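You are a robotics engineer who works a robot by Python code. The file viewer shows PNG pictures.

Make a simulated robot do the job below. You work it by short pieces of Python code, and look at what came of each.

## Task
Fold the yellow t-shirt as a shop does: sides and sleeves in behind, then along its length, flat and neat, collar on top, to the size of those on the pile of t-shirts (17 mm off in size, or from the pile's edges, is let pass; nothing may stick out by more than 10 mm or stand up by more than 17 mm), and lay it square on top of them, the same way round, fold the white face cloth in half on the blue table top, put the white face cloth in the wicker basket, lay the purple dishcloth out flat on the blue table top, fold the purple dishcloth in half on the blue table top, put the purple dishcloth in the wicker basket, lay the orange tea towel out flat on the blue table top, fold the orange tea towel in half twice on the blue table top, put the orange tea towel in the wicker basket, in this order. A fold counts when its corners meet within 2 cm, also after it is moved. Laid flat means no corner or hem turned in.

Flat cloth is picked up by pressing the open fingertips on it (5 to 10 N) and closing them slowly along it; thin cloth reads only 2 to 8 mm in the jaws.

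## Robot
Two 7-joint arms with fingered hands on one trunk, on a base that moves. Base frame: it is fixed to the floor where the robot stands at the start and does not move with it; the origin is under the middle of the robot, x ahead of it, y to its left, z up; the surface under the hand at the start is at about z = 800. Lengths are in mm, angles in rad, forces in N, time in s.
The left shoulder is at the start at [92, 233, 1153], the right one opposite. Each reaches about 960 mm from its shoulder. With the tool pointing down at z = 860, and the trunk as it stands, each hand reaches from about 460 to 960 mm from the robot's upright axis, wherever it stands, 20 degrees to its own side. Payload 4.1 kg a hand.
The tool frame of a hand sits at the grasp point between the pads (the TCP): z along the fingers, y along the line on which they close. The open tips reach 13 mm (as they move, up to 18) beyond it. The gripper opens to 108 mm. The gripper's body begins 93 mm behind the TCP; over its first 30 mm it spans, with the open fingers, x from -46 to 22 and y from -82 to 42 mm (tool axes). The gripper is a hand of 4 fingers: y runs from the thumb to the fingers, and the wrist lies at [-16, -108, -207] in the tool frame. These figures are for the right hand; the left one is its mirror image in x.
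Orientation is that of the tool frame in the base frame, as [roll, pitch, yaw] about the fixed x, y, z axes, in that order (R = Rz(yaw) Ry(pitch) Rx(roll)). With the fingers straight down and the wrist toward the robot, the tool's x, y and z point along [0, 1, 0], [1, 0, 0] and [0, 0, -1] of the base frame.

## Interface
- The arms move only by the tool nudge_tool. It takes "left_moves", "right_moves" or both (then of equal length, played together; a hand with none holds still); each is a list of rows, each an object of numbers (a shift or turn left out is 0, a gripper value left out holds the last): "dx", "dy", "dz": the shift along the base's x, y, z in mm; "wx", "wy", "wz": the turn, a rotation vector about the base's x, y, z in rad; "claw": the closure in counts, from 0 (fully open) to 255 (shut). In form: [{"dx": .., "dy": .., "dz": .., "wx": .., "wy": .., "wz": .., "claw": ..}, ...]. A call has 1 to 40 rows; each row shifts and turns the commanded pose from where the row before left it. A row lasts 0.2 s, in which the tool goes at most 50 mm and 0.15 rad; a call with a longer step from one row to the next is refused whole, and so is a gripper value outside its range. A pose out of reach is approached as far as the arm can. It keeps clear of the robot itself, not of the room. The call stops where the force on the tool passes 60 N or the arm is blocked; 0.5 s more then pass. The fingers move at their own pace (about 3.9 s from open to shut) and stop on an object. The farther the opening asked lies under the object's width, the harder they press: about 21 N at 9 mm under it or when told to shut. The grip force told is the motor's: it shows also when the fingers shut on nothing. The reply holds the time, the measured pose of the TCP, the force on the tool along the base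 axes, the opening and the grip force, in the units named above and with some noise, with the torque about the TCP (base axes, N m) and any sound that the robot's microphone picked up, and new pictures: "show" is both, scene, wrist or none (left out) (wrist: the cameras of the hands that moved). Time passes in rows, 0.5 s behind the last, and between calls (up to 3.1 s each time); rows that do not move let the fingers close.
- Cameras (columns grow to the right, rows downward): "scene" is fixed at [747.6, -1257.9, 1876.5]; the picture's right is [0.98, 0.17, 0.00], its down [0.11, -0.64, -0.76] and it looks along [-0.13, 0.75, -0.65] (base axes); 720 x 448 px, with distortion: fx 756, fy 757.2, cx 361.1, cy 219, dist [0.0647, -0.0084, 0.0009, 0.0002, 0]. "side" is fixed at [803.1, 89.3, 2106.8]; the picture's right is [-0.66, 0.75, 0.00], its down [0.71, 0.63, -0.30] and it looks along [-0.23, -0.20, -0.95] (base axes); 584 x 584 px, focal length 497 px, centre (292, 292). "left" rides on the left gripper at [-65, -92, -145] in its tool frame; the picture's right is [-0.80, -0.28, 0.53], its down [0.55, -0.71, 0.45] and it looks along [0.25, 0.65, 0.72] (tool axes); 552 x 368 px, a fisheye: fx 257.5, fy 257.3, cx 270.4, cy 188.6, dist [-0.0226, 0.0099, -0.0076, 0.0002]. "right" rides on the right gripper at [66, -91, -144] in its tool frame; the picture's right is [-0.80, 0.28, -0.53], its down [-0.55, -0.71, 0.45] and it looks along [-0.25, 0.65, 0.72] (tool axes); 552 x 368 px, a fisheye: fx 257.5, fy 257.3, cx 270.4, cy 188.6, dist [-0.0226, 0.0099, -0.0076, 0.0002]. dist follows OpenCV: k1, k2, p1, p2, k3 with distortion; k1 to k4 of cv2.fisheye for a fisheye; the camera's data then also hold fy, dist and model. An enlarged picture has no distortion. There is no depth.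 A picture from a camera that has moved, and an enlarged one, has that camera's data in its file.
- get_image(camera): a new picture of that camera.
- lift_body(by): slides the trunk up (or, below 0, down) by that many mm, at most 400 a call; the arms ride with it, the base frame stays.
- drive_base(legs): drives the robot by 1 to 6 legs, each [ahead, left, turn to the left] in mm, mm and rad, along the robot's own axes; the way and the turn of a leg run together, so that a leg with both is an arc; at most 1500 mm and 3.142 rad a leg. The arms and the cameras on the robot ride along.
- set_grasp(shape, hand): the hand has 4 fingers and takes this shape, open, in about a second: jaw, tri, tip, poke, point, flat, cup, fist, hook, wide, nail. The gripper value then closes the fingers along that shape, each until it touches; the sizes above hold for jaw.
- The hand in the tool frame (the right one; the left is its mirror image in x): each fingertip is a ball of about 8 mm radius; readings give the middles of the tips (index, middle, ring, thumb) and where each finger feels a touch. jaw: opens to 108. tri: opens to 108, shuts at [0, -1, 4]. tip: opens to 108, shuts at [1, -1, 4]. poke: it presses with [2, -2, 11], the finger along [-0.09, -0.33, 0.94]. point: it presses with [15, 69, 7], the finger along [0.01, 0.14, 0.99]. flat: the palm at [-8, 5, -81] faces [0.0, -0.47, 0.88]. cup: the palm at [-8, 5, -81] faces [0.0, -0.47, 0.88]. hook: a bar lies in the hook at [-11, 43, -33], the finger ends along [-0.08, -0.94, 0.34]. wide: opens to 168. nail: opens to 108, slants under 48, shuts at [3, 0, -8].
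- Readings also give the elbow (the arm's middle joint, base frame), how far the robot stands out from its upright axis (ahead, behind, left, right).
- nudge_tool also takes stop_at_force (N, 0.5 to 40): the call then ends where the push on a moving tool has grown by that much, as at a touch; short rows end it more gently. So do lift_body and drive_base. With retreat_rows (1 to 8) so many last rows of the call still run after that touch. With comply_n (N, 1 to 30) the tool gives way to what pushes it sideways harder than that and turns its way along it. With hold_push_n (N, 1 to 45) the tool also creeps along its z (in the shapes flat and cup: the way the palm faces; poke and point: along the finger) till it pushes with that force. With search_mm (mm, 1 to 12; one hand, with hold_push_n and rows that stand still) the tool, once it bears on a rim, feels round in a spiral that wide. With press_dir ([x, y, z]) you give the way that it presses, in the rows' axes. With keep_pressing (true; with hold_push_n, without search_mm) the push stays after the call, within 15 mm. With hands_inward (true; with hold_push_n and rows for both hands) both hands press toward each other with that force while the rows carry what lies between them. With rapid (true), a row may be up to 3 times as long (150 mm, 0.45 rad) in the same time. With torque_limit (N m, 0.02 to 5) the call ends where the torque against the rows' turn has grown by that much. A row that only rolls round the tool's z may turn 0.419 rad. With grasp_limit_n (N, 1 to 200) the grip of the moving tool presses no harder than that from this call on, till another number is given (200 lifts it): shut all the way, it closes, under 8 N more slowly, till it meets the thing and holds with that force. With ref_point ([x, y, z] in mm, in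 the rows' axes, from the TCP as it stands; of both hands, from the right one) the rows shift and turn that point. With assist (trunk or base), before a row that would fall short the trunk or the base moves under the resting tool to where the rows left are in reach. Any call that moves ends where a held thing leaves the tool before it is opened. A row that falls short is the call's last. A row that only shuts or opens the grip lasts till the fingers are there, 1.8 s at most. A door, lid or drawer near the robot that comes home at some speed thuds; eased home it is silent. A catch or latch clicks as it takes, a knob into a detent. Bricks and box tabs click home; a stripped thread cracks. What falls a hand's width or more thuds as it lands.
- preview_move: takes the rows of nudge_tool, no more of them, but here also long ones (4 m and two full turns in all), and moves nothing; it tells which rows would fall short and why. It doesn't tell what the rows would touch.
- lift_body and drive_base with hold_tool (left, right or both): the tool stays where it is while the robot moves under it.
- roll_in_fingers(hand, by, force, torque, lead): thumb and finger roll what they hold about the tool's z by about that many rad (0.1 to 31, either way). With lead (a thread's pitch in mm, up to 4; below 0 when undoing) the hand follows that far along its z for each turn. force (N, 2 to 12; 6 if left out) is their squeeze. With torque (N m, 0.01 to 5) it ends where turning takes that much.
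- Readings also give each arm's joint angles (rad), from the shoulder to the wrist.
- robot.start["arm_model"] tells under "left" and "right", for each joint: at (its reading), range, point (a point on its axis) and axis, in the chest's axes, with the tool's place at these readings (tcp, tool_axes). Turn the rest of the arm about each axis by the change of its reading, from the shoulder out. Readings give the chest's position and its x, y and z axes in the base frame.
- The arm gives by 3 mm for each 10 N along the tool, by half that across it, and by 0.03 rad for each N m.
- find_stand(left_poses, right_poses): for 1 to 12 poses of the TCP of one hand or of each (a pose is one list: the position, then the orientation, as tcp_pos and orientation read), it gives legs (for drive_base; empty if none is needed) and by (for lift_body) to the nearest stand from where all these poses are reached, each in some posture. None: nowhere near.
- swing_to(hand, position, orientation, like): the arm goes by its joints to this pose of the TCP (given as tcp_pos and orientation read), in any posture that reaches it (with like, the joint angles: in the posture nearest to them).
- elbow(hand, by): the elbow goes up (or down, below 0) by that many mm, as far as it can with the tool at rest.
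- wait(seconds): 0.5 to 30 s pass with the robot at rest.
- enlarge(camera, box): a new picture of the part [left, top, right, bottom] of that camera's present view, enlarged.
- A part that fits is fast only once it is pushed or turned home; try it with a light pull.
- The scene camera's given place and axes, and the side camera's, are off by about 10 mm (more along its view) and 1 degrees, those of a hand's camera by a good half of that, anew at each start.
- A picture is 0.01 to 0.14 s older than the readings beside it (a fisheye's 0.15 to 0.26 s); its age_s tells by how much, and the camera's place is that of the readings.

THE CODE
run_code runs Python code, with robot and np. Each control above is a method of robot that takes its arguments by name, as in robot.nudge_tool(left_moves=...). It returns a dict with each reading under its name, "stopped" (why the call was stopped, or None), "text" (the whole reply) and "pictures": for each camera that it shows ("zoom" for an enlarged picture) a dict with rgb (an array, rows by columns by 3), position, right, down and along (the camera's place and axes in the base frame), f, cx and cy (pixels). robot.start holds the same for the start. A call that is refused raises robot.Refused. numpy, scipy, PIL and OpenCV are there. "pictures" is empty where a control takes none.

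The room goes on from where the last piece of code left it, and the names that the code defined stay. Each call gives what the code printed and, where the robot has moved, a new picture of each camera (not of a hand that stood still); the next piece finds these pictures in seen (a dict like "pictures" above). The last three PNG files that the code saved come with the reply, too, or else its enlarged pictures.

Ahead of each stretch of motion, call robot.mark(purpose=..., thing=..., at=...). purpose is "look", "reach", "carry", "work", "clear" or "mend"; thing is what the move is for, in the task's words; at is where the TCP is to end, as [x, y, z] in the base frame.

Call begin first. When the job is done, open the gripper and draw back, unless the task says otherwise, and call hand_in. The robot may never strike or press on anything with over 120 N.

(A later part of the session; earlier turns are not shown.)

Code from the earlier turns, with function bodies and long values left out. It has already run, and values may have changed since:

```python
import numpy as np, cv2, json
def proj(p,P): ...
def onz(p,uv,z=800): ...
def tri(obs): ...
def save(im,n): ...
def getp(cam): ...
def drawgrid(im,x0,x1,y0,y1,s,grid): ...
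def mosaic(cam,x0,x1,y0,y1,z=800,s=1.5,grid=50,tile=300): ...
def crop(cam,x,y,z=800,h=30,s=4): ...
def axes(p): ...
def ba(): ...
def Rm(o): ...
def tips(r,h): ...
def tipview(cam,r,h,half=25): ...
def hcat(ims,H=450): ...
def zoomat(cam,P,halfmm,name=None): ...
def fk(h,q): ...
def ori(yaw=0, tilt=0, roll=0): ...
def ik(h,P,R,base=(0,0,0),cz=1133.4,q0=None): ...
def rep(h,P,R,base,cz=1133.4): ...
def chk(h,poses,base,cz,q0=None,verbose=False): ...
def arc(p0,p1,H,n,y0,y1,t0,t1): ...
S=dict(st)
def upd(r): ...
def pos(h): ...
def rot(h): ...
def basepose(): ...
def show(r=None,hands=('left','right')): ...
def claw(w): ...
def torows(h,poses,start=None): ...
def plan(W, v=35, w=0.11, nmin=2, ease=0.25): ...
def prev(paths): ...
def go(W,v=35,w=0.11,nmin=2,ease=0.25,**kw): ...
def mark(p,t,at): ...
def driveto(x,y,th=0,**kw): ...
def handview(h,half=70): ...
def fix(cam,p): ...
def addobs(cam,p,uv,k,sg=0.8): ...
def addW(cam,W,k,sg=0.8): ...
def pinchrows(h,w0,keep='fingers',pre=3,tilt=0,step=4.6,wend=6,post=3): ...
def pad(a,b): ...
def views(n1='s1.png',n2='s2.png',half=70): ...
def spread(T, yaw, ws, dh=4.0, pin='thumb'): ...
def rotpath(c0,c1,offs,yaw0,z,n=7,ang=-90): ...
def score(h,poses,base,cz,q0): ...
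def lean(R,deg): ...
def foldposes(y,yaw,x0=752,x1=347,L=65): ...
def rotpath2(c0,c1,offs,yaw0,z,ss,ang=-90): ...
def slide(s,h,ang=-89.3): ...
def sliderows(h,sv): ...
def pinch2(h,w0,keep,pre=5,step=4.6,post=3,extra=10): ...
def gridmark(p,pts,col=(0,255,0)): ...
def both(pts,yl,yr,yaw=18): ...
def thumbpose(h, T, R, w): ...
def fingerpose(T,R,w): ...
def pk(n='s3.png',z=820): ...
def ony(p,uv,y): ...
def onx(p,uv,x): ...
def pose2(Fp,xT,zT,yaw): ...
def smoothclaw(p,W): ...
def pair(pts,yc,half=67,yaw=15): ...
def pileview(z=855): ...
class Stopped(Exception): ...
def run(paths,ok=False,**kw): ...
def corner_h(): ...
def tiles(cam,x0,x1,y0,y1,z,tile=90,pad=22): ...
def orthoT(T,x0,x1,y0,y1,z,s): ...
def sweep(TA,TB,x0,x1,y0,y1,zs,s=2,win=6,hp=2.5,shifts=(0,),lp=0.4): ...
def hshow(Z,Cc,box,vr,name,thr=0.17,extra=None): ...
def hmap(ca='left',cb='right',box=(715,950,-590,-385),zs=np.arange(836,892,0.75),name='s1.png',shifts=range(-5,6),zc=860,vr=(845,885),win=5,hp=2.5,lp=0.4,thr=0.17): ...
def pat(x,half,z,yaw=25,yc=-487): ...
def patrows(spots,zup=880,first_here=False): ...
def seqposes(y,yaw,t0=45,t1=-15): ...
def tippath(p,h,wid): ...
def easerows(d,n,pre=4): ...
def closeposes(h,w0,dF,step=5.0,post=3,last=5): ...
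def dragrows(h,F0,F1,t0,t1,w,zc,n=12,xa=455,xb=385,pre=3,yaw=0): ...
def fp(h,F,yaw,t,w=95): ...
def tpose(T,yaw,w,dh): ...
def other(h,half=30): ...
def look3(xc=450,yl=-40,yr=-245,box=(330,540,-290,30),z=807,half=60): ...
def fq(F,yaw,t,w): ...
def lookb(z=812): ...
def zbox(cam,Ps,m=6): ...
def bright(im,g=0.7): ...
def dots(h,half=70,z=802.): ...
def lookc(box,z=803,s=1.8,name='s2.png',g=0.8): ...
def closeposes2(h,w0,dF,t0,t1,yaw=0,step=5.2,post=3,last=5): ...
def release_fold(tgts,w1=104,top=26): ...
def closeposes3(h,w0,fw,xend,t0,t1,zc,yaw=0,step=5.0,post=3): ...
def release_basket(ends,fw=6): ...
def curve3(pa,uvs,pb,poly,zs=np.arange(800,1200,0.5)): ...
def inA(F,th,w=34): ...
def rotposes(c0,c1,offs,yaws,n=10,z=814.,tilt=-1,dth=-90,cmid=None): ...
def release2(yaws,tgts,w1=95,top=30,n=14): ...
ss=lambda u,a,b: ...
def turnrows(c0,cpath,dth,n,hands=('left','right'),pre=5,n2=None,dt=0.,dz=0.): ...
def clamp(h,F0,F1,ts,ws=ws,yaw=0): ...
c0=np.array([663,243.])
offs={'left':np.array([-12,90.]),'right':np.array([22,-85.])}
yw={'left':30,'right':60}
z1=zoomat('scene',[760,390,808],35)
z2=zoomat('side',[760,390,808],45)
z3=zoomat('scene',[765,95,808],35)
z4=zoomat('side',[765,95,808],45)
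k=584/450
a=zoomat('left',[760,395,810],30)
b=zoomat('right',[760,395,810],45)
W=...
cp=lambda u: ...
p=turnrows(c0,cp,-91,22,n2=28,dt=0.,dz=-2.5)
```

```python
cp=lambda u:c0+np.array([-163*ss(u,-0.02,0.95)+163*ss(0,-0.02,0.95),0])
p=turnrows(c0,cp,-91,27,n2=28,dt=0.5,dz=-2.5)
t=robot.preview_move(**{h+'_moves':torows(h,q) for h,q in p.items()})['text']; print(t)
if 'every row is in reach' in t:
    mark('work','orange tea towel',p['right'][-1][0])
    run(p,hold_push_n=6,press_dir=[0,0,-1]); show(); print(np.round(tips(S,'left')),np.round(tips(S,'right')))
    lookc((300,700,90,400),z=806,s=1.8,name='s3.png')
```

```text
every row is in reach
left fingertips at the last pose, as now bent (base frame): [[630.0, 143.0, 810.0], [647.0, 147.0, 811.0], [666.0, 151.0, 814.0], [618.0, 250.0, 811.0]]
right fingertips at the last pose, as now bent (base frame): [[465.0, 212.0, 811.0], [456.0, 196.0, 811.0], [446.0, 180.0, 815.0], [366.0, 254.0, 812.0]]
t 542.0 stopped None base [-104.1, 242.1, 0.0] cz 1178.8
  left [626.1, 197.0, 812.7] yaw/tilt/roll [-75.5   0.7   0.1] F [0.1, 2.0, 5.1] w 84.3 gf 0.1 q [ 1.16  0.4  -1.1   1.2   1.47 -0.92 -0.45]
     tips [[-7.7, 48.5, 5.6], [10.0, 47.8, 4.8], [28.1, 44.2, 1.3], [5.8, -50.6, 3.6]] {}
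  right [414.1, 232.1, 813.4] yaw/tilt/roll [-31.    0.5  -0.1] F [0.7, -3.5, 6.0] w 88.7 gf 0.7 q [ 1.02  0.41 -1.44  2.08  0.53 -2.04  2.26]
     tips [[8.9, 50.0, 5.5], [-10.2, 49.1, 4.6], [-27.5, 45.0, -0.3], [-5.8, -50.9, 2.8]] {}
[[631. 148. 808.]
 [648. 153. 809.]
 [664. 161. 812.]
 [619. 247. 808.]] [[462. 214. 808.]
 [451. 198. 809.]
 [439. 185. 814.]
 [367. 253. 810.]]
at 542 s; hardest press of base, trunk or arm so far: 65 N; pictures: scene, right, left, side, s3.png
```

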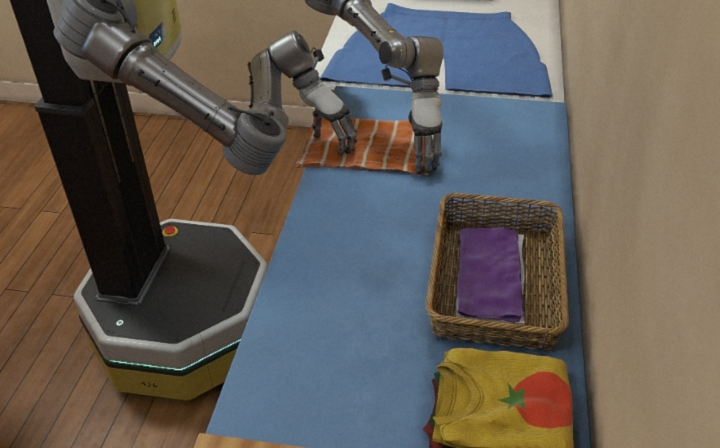

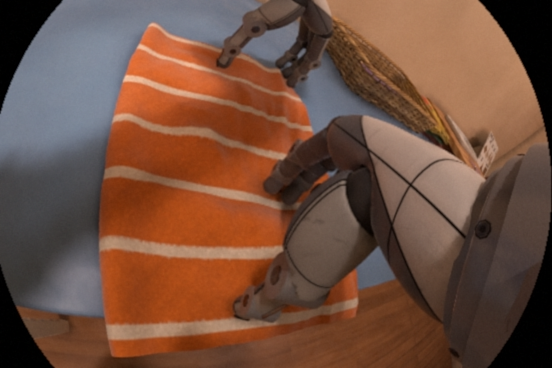

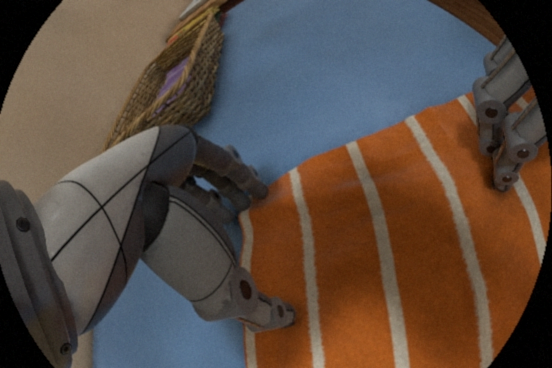

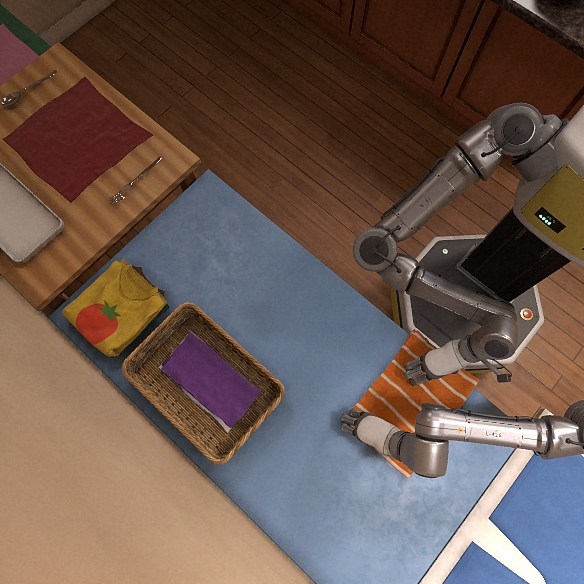

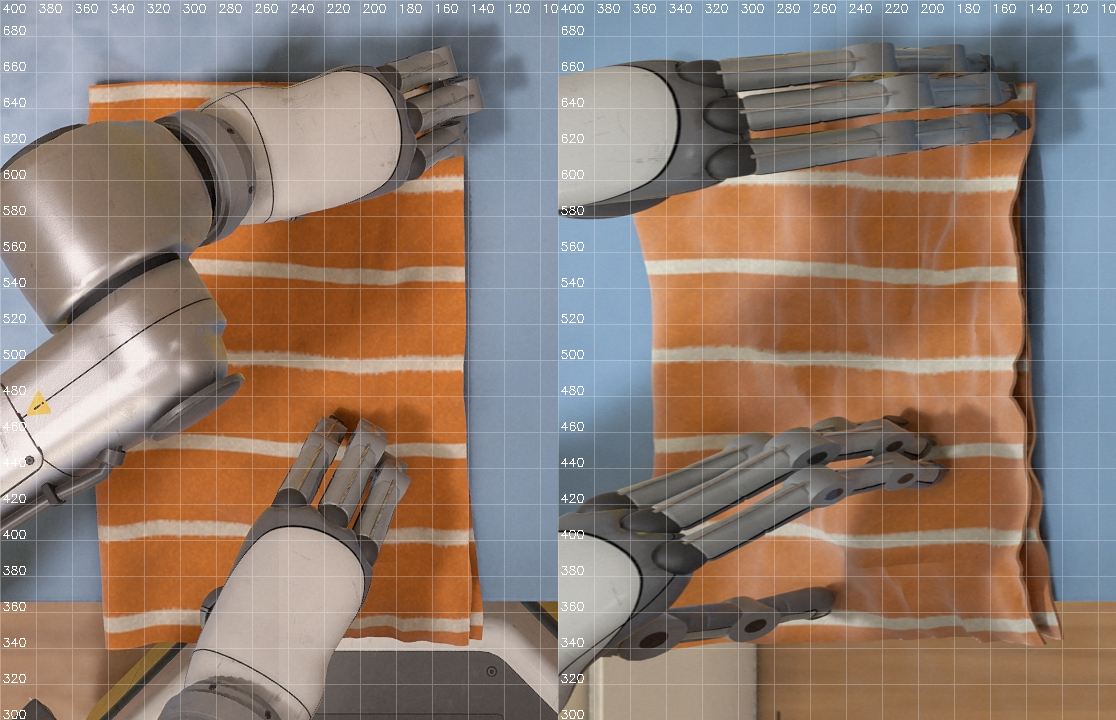

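```python
bx,by=-192,241
b=basepose(); off=np.array([b[0]-bx,b[1]-by,0]); YW={'left':-12,'right':12}
F={'left':np.array([370,323,860.]),'right':np.array([371,157,860.])}
eL=fp('left',F['left']+off,-12,18,64); eR=fp('right',F['right']+off,12,18,64)
PL,PR=pos('left'),pos('right')
W={'left':[(PL+[0,0,24],rot('left')),([590,262,872],ori(-52,4),claw(64)),([505,322,868],ori(-26,11)),eL],
   'right':[(PR+[0,0,24],rot('right')),([416,196,862],ori(-14,5),claw(64)),([420,162,858],ori(4,12)),eR]}
p=plan(W,v=30,w=0.12); t=robot.preview_move(**{h+'_moves':torows(h,q) for h,q in p.items()})['text']; print(t)
def camgap(p): return np.round([np.linalg.norm((a[0]+a[1]@[-65,-92,-145])-(b[0]+b[1]@[66,-91,-144])) for a,b in zip(p['left'],p['right'])])
print(camgap(p))
if 'every row is in reach' in t:
    mark('reach','orange tea towel',eR[0]-off); run(p); driveto(bx,by,0); show()
    lookc((300,700,90,400),z=806,s=1.8,name='s3.png'); save(bright(np.hstack([dots('left',60),dots('right',60)])),'s1.png')
    z1=zoomat('scene',[645,145,808],35); z2=zoomat('side',[645,145,808],45); z3=zoomat('scene',[350,140,805],35)
    save(bright(hcat([z1['rgb'],z2['rgb'],z3['rgb']],380)),'s2.png')
```

```text
every row is in reach
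left fingertips at the last pose, as now bent (base frame): [[464.0, 314.0, 859.0], [467.0, 332.0, 860.0], [466.0, 350.0, 861.0], [373.0, 348.0, 830.0]]
right fingertips at the last pose, as now bent (base frame): [[467.0, 169.0, 859.0], [471.0, 150.0, 860.0], [468.0, 132.0, 862.0], [376.0, 134.0, 830.0]]
[182. 182. 180. 168. 156. 147. 139. 133. 128. 123. 117. 112. 110. 109.
 109.]
t 547.0 stopped None base [-188.7, 241.3, -0.005] cz 1178.1
  left [332.2, 331.5, 848.7] yaw/tilt/roll [-12.2  17.8  -0.1] F [-0.3, -0.1, 1.0] w 65.6 gf 0.1 q [ 0.46  0.69 -1.08  2.34 -0.15 -1.44  1.18]
     tips [[-8.0, 40.6, 5.9], [9.6, 40.0, 4.0], [28.0, 39.6, 1.5], [4.2, -39.7, 2.8]] {}
  right [333.9, 149.0, 848.8] yaw/tilt/roll [11.7 17.9 -0. ] F [0.1, -1.7, -0.2] w 64.6 gf 0.0 q [ 1.19  0.9  -1.9   2.35 -0.11 -1.4   1.98]
     tips [[8.0, 40.1, 4.1], [-9.6, 38.5, 4.1], [-26.5, 40.2, 0.0], [-3.3, -40.4, 2.7]] {}
at 547 s; hardest press of base, trunk or arm so far: 65 N; pictures: scene, right, left, side, s3.png, s1.png, s2.png
```

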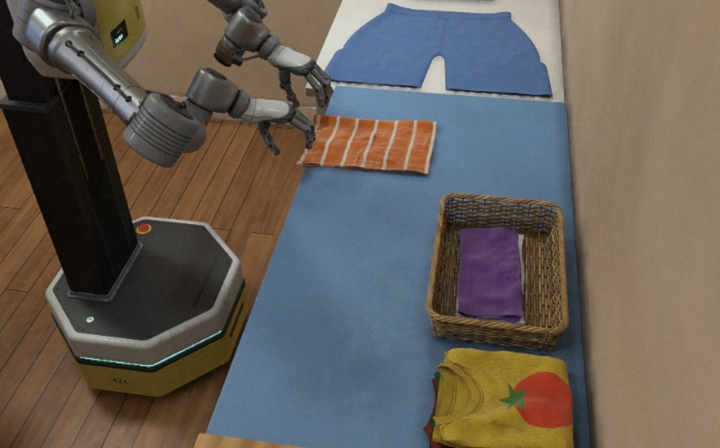

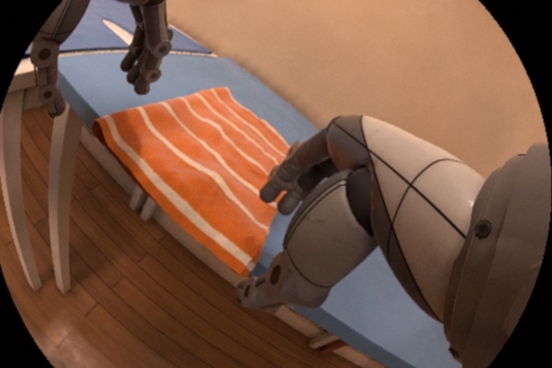

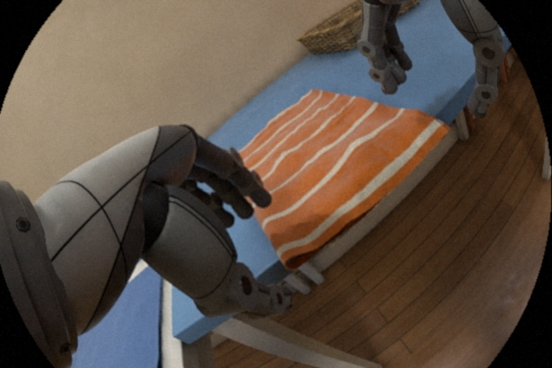

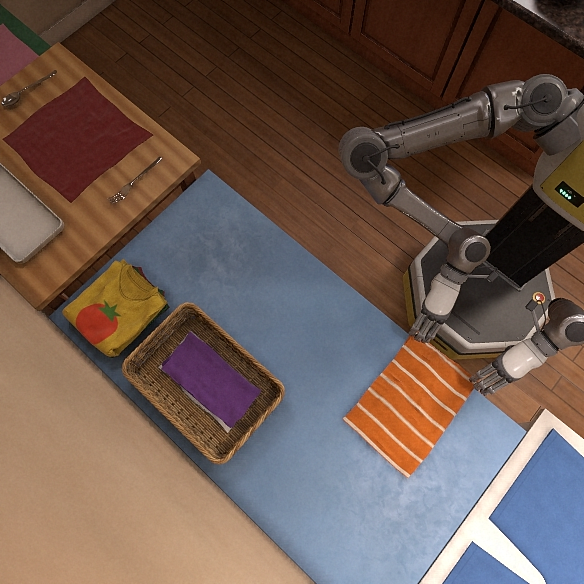

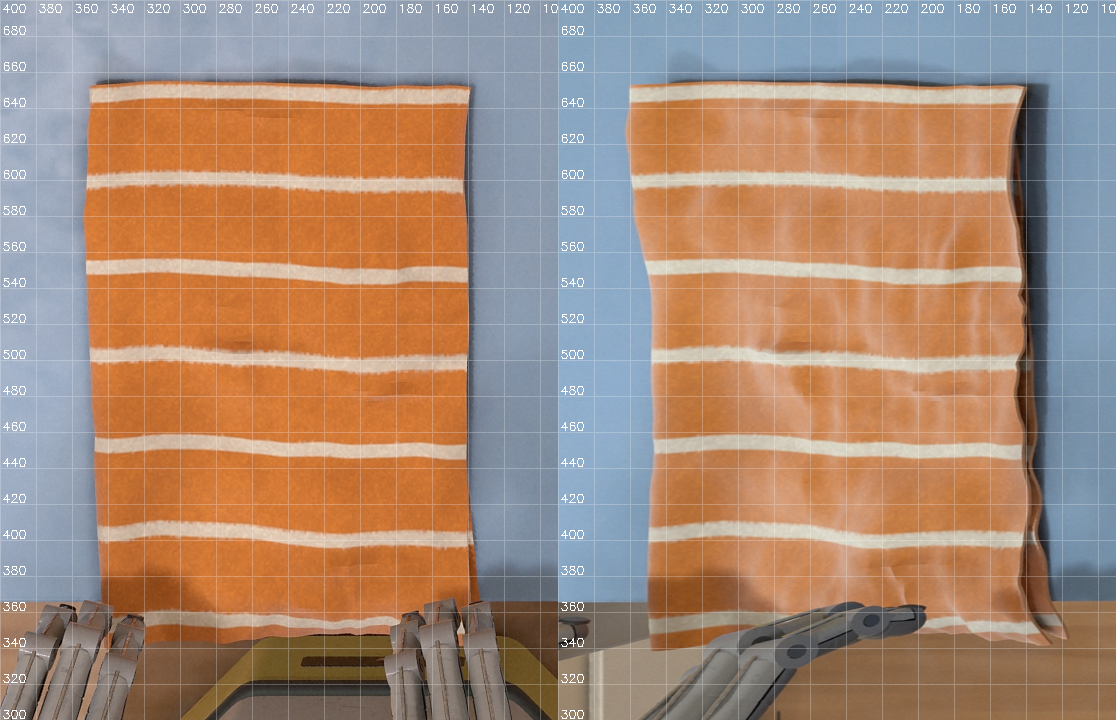

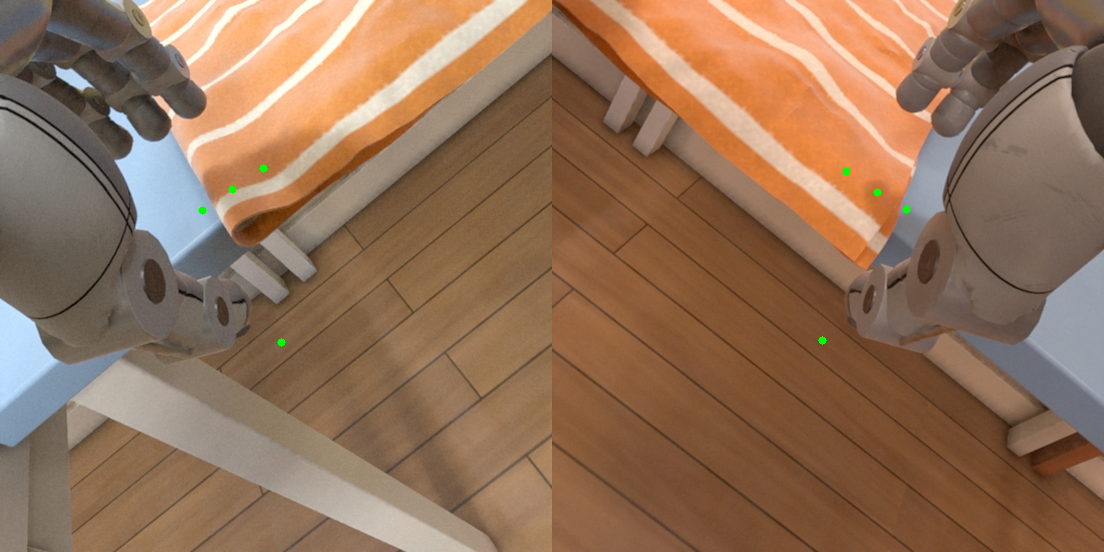

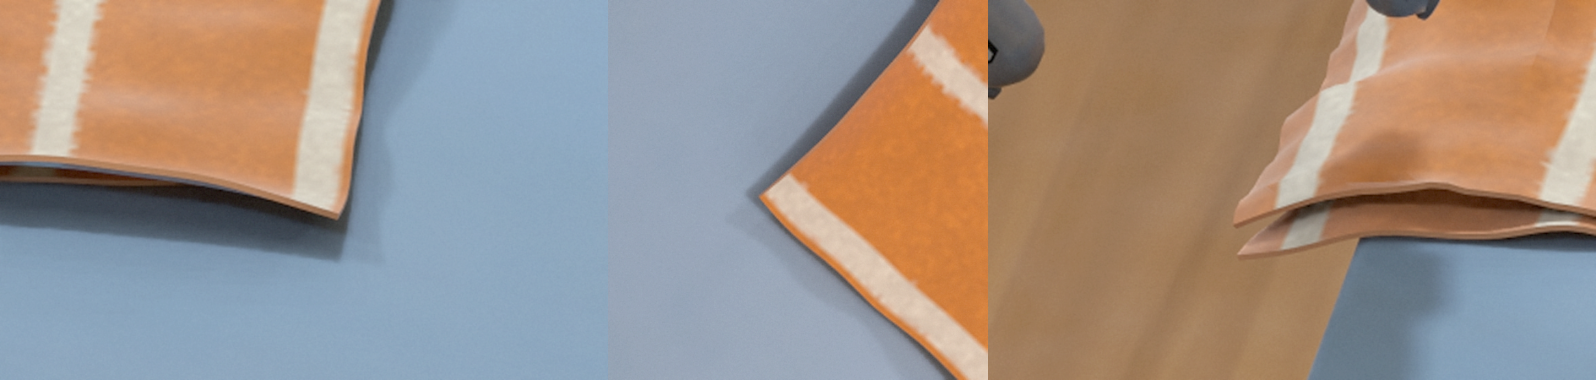

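```python
k=450/380
print('far top',tri([(z1,(339*k,218*k)),(z2,((759-608)*584/380,196*584/380))]))
print('far bottom hem',[np.round(onz(z1,(u*k,v*k),802),1) for u,v in ((10,181),(100,183),(180,183))])
pr=zoomat('right',[345,140,803],25); pl=zoomat('left',[345,340,803],30); sl=zoomat('scene',[350,335,805],35)
save(bright(np.hstack([pl['rgb'],pr['rgb']])),'s1.png'); save(bright(sl['rgb']),'s2.png')
for n,uv in (('top',(247*k,226*k)),('bot',(250*k,257*k))):
    print(n,[(z,np.round(onz(z3,uv,z)[:2]),np.round(proj(pr,onz(z3,uv,z)))) for z in (794,798,802,806)])
```

```text
far top (array([651.93408839, 138.81303011, 807.12640819]), [np.float64(0.3397600049733169), np.float64(0.3397600049732474)])
far bottom hem [array([591.2, 147.6, 802. ]), array([607.5, 149.5, 802. ]), array([622. , 151.7, 802. ])]
top [(794, array([338., 142.]), array([223., 319.])), (798, array([340., 136.]), array([271., 321.])), (802, array([341., 131.]), array([319., 323.])), (806, array([343., 126.]), array([368., 325.]))]
bot [(794, array([341., 132.]), array([282., 346.])), (798, array([342., 127.]), array([329., 348.])), (802, array([344., 122.]), array([376., 350.])), (806, array([346., 117.]), array([424., 352.]))]
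at 547 s; hardest press of base, trunk or arm so far: 65 N; pictures: s1.png, s2.png
```

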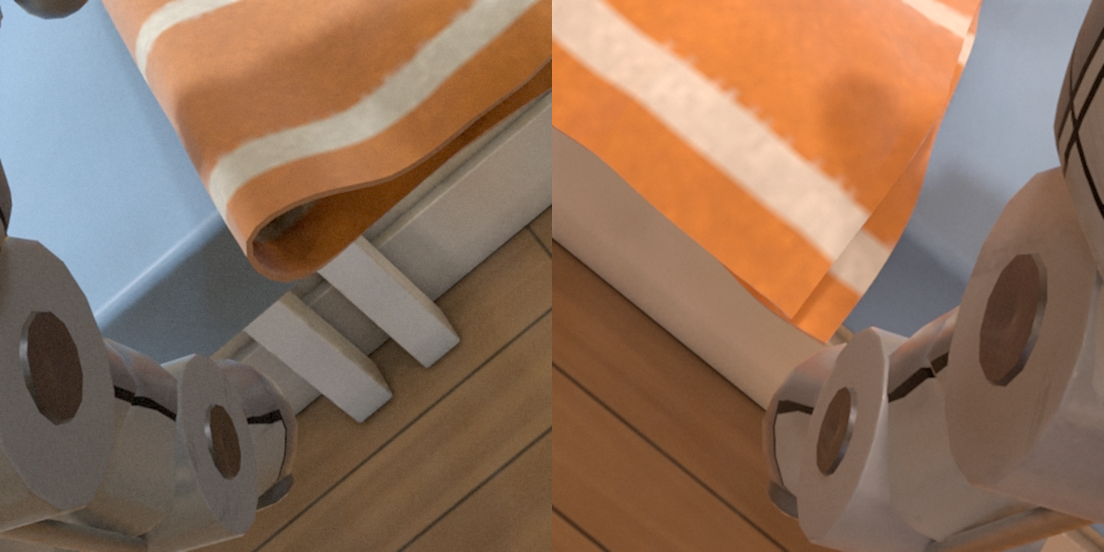

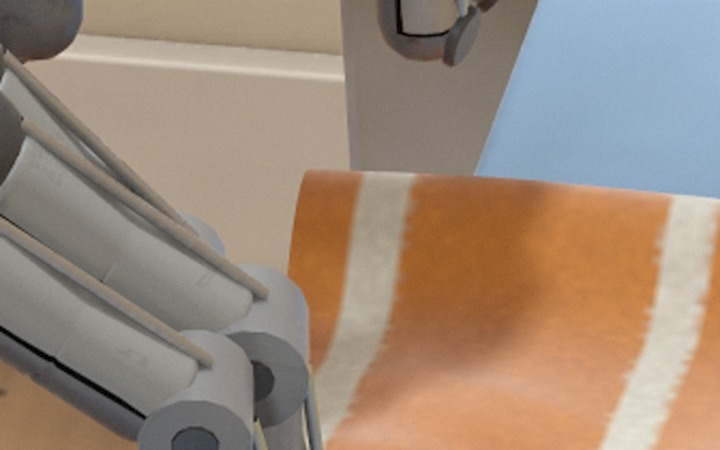

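```python
W={'left':[fp('left',[366,323,838],-12,33,64),fp('left',[364,323,815],-12,46,64)],'right':[fp('right',[366,158,838],12,33,64),fp('right',[364,158,814],12,46,64)]}
p=plan(W,v=13,w=0.1); ts=[50,54,57,59,60,60,59,57,55,53,52]
p['left']+=clamp('left',[364,323,814],[361,323,813],ts,yaw=-12); p['right']+=clamp('right',[364,158,813],[361,158,812.5],ts,yaw=12)
prev(p); print(camgap(p))
mark('reach','orange tea towel',p['right'][-1][0]); run(p,grasp_limit_n=14); show()
save(bright(hcat([zoomat('scene',[355,330,800],45)['rgb'],zoomat('scene',[355,150,800],45)['rgb']])),'s1.png')
save(bright(np.hstack([zoomat('left',pos('left'),35)['rgb'],zoomat('right',pos('right'),35)['rgb']])),'s2.png'); lookc((300,700,90,400),z=806,s=1.8,name='s3.png')
```

```text
rows 21 every row is in reach
left fingertips at the last pose, as now bent (base frame): [[378.0, 311.0, 837.0], [381.0, 328.0, 837.0], [383.0, 347.0, 839.0], [331.0, 333.0, 775.0]]
right fingertips at the last pose, as now bent (base frame): [[378.0, 170.0, 837.0], [381.0, 152.0, 836.0], [382.0, 135.0, 839.0], [331.0, 148.0, 774.0]]
[110. 113. 115. 117. 118. 119. 119. 119. 118. 116. 115. 115. 114. 113.
 113. 112. 112. 111. 111. 111. 111.]
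t 551.7 stopped None base [-188.7, 241.3, -0.005] cz 1177.5
  left [351.2, 324.7, 809.5] yaw/tilt/roll [-12.1  52.4  -0.1] F [0.0, 1.6, 3.3] w 0.0 gf 14.1 q [ 0.18  0.63 -1.05  1.9  -1.21 -0.88  1.74]
     tips [[-9.8, 1.3, 3.7], [10.3, 3.7, 4.9], [28.4, -0.6, 1.0], [-1.8, -9.9, 3.7]] {}
  right [351.0, 156.5, 809.6] yaw/tilt/roll [12.1 52.3 -0.1] F [-0.3, 1.0, 3.4] w 0.0 gf 14.3 q [ 0.93  0.74 -1.99  1.94 -0.89 -1.59  2.2 ]
     tips [[8.9, 3.8, 4.2], [-9.5, 4.5, 5.7], [-26.5, 1.3, 1.5], [-0.3, -11.0, 4.1]] {}
at 552 s; hardest press of base, trunk or arm so far: 65 N; pictures: scene, right, left, side, s1.png, s2.png, s3.png
```

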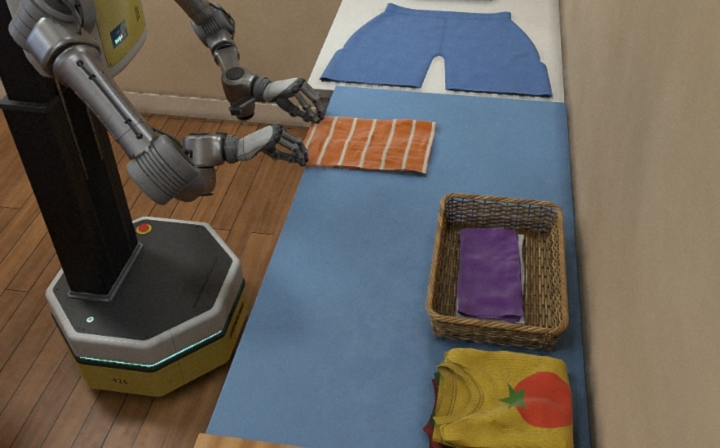

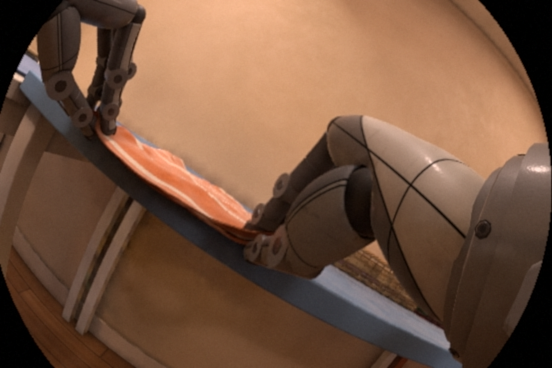

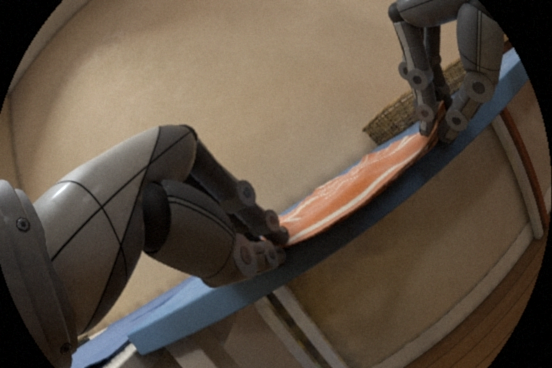

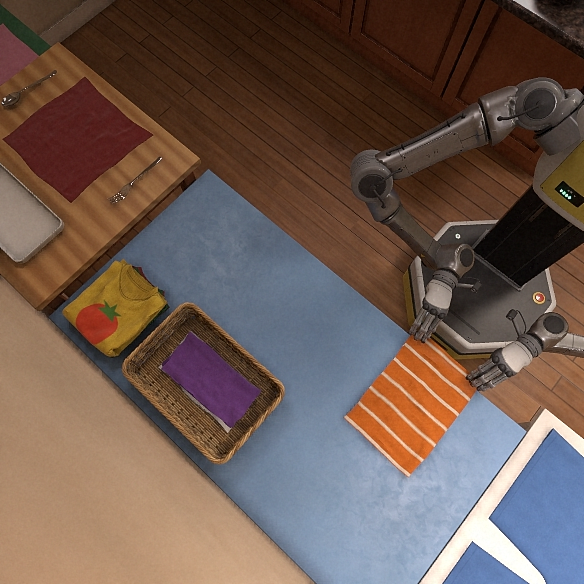

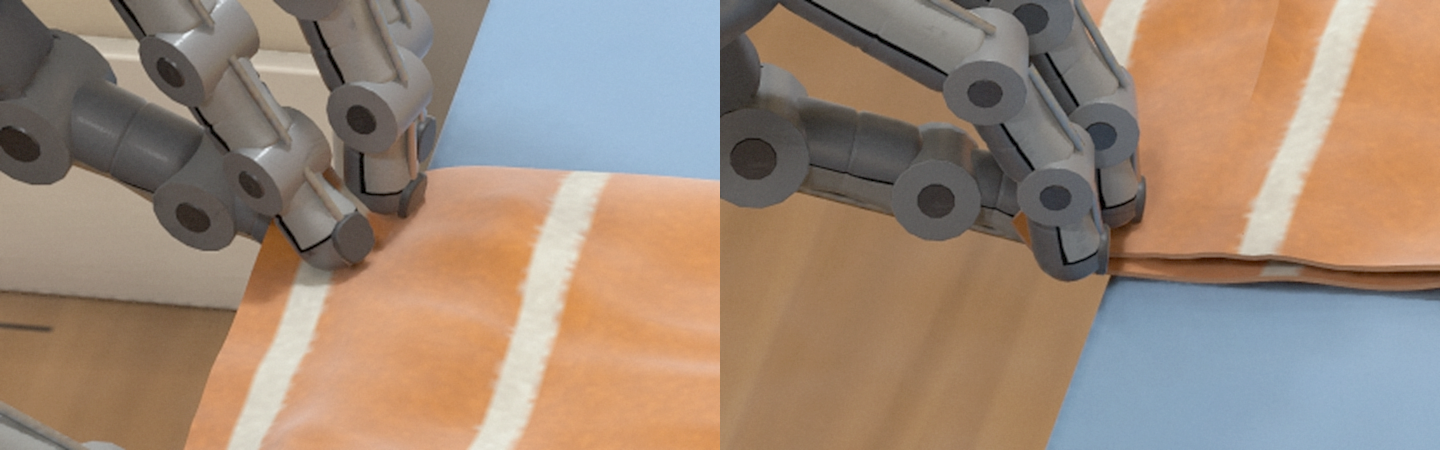

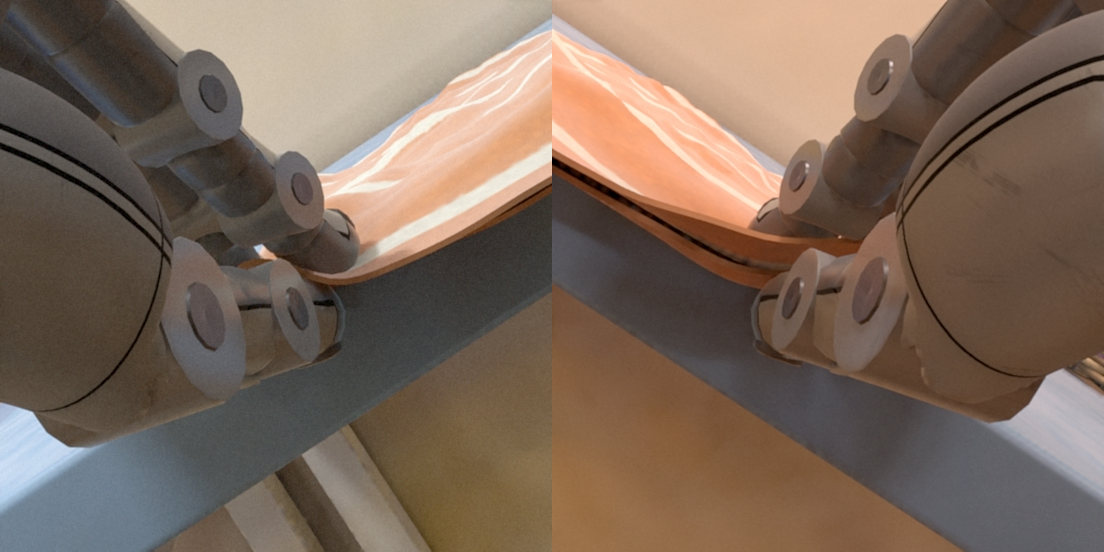

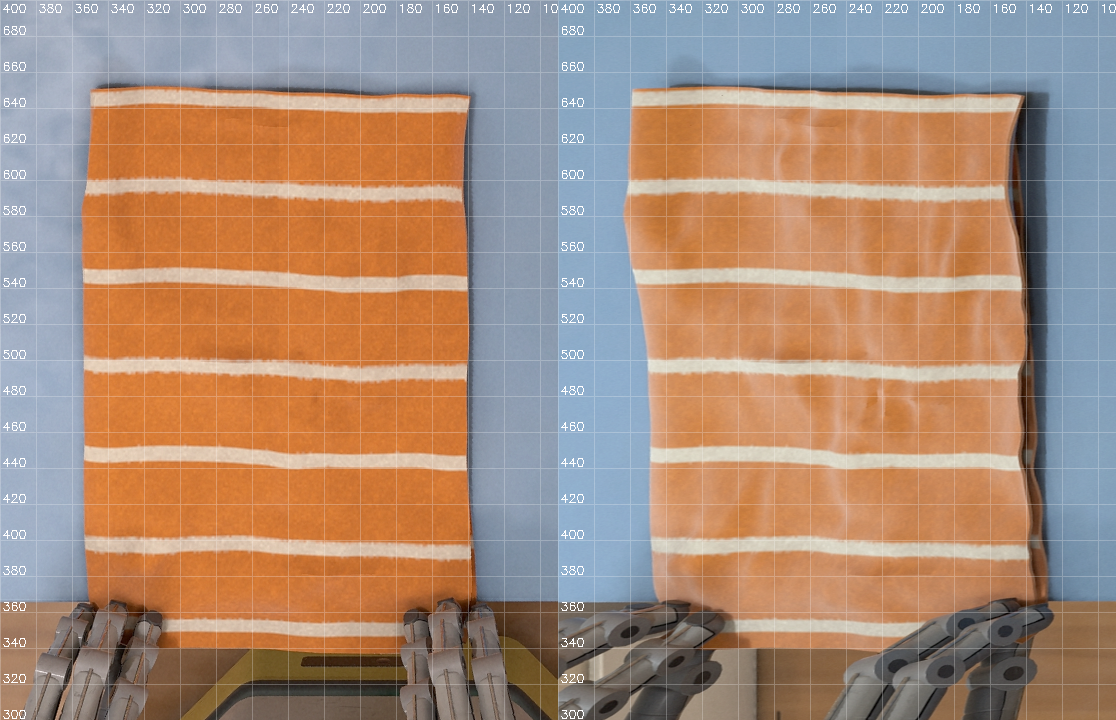

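```python
pts=[(355,826,47,0),(374,856,38,0.05),(415,893,25,0.2),(455,917,13,0.4),(492,926,3,0.6),(535,912,-6,0.8),(578,878,-13,0.95),(610,846,-18,1)]
W={'left':[([x+2*f,324.7+5*f,z],ori(-12+2*f,t,-8*f)) for x,z,t,f in pts],'right':[([x,156.5+9*f,z],ori(12-2*f,t,8*f)) for x,z,t,f in pts]}
p=plan(W,v=20,w=0.09); t=robot.preview_move(**{h+'_moves':torows(h,q) for h,q in p.items()})['text']; print(t); print(camgap(p))
if 'every row is in reach' in t:
    mark('work','orange tea towel',[624,165.5,826]); run(p); show()
    save(bright(hcat([zoomat('scene',[580,200,820],100)['rgb']],500)),'s1.png'); lookc((440,700,90,400),z=808,s=2,name='s3.png')
    save(bright(np.hstack([zoomat('left',pos('left')+[10,-10,-10],50)['rgb'],zoomat('right',pos('right')+[10,10,-10],50)['rgb']])),'s2.png')
```

```text
every row is in reach
left fingertips at the last pose, as now bent (base frame): [[612.0, 320.0, 841.0], [615.0, 338.0, 838.0], [616.0, 356.0, 840.0], [602.0, 329.0, 844.0]]
right fingertips at the last pose, as now bent (base frame): [[612.0, 175.0, 840.0], [615.0, 156.0, 835.0], [615.0, 139.0, 839.0], [600.0, 163.0, 843.0]]
[111. 111. 110. 109. 109. 108. 107. 106. 104. 103. 101. 100.  98.  97.
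  96.  95.  94.  94.  93.  92.  91.  90.  90.]
t 557.1 stopped None base [-188.7, 241.3, -0.005] cz 1178.0
  left [613.0, 329.3, 844.7] yaw/tilt/roll [-10.  -18.5  -7.7] F [-0.5, 0.0, 1.0] w 0.0 gf 14.1 q [ 1.17  0.37 -0.86  0.96  1.   -1.29  0.58]
     tips [[-8.9, 1.2, 4.0], [10.5, 1.9, 4.4], [28.4, -0.6, 1.0], [-0.4, -8.4, 2.8]] {}
  right [611.5, 164.9, 843.6] yaw/tilt/roll [ 10.  -18.1   7.9] F [-0.1, -1.1, -0.5] w 0.0 gf 14.0 q [ 1.52  0.48 -1.74  1.01  1.71 -0.84  0.73]
     tips [[8.9, 3.8, 4.2], [-9.8, 2.4, 4.5], [-26.5, 1.3, 1.5], [1.1, -10.9, 3.7]] {}
at 557 s; hardest press of base, trunk or arm so far: 65 N; pictures: scene, right, left, side, s1.png, s3.png, s2.png
```

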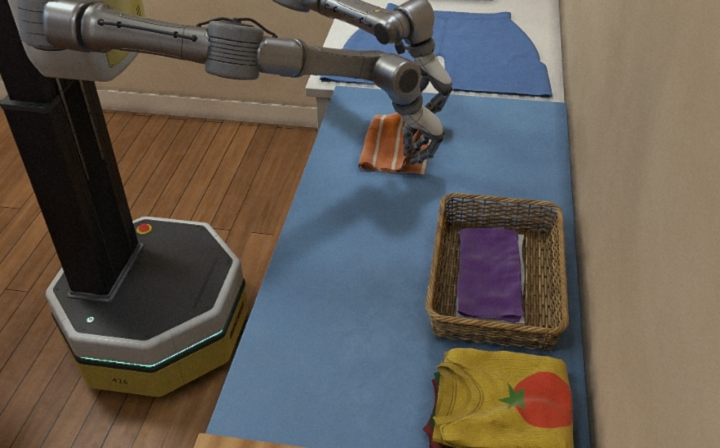

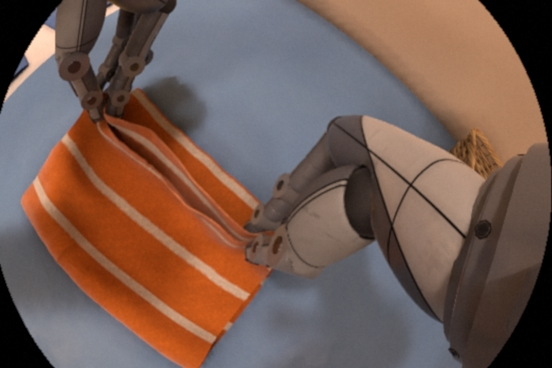

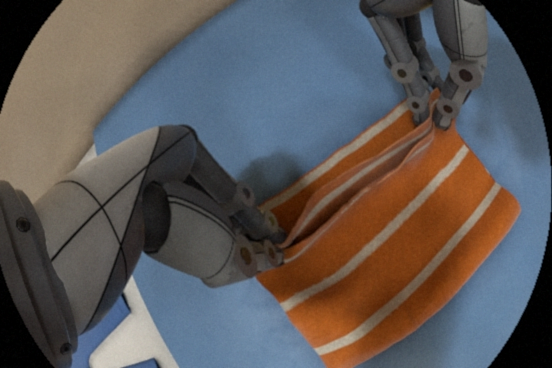

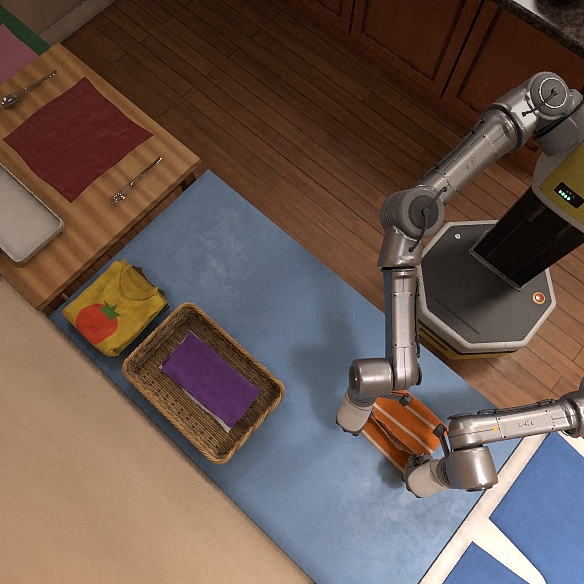

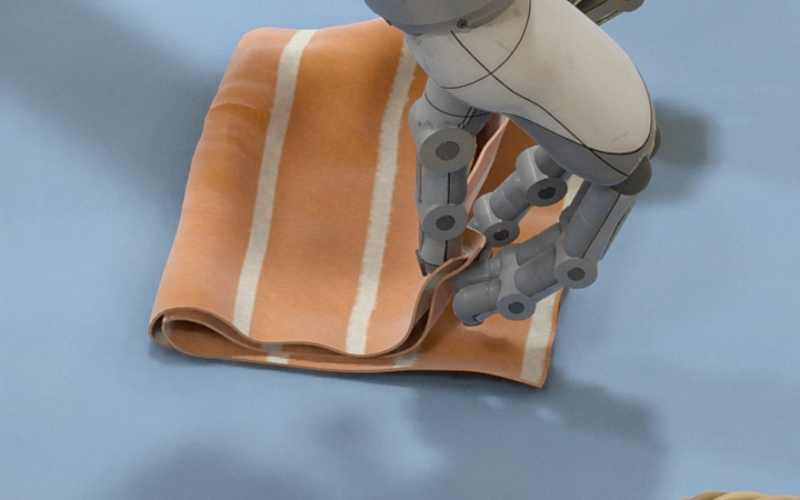

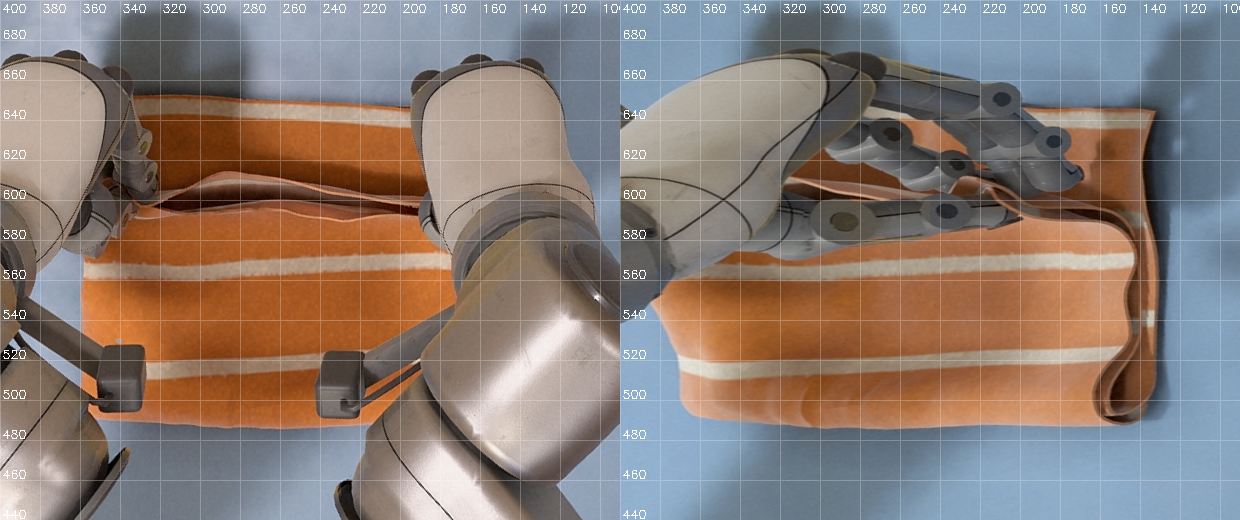

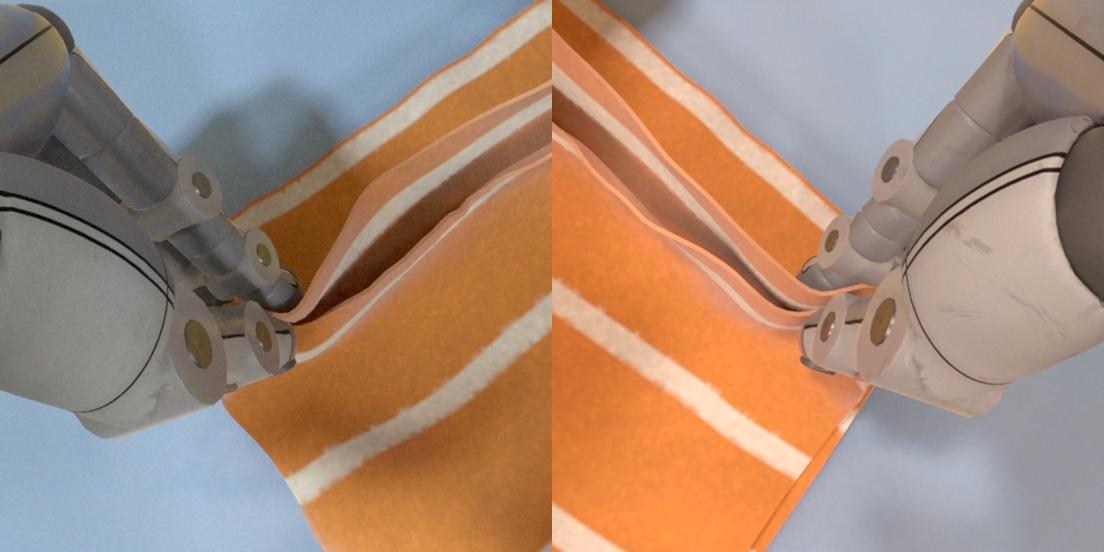

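```python
W={'left':[([625,329.5,838],ori(-10,-19,-8)),([632,329.5,829],ori(-10,-20,-8))],'right':[([621,165,837],ori(10,-19,8)),([627.5,165,828],ori(10,-20,8))]}
p=plan(W,v=7,ease=0.3); prev(p); mark('work','orange tea towel',W['right'][-1][0]); run(p); show()
save(bright(hcat([zoomat('scene',[580,200,820],100)['rgb']],500)),'s1.png'); lookc((440,700,90,400),z=814,s=2,name='s3.png')
save(bright(np.hstack([zoomat('left',pos('left')+[10,-10,-10],50)['rgb'],zoomat('right',pos('right')+[10,10,-10],50)['rgb']])),'s2.png')
```

```text
rows 6 every row is in reach
left fingertips at the last pose, as now bent (base frame): [[630.0, 320.0, 826.0], [633.0, 338.0, 822.0], [634.0, 356.0, 824.0], [622.0, 330.0, 829.0]]
right fingertips at the last pose, as now bent (base frame): [[627.0, 175.0, 825.0], [629.0, 156.0, 821.0], [631.0, 139.0, 823.0], [616.0, 164.0, 828.0]]
t 559.8 stopped None base [-188.6, 241.3, -0.005] cz 1178.0
  left [634.3, 329.5, 828.7] yaw/tilt/roll [-10.2 -19.7  -8.2] F [-1.0, 0.3, 0.4] w 0.0 gf 14.2 q [ 1.26  0.26 -0.87  0.63  1.08 -1.21  0.41]
     tips [[-8.9, 1.2, 4.0], [10.5, 1.9, 4.4], [28.4, -0.6, 1.0], [-0.4, -8.4, 2.8]] {}
  right [627.3, 164.5, 828.2] yaw/tilt/roll [ 10.1 -20.    8.1] F [1.6, -1.1, 0.0] w 0.0 gf 13.7 q [ 1.47  0.35 -1.66  0.72  1.78 -0.93  0.53]
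     tips [[8.9, 3.8, 4.2], [-9.8, 2.4, 4.5], [-26.5, 1.3, 1.5], [1.1, -10.9, 3.7]] {}
at 560 s; hardest press of base, trunk or arm so far: 65 N; pictures: scene, right, left, side, s1.png, s3.png, s2.png
```

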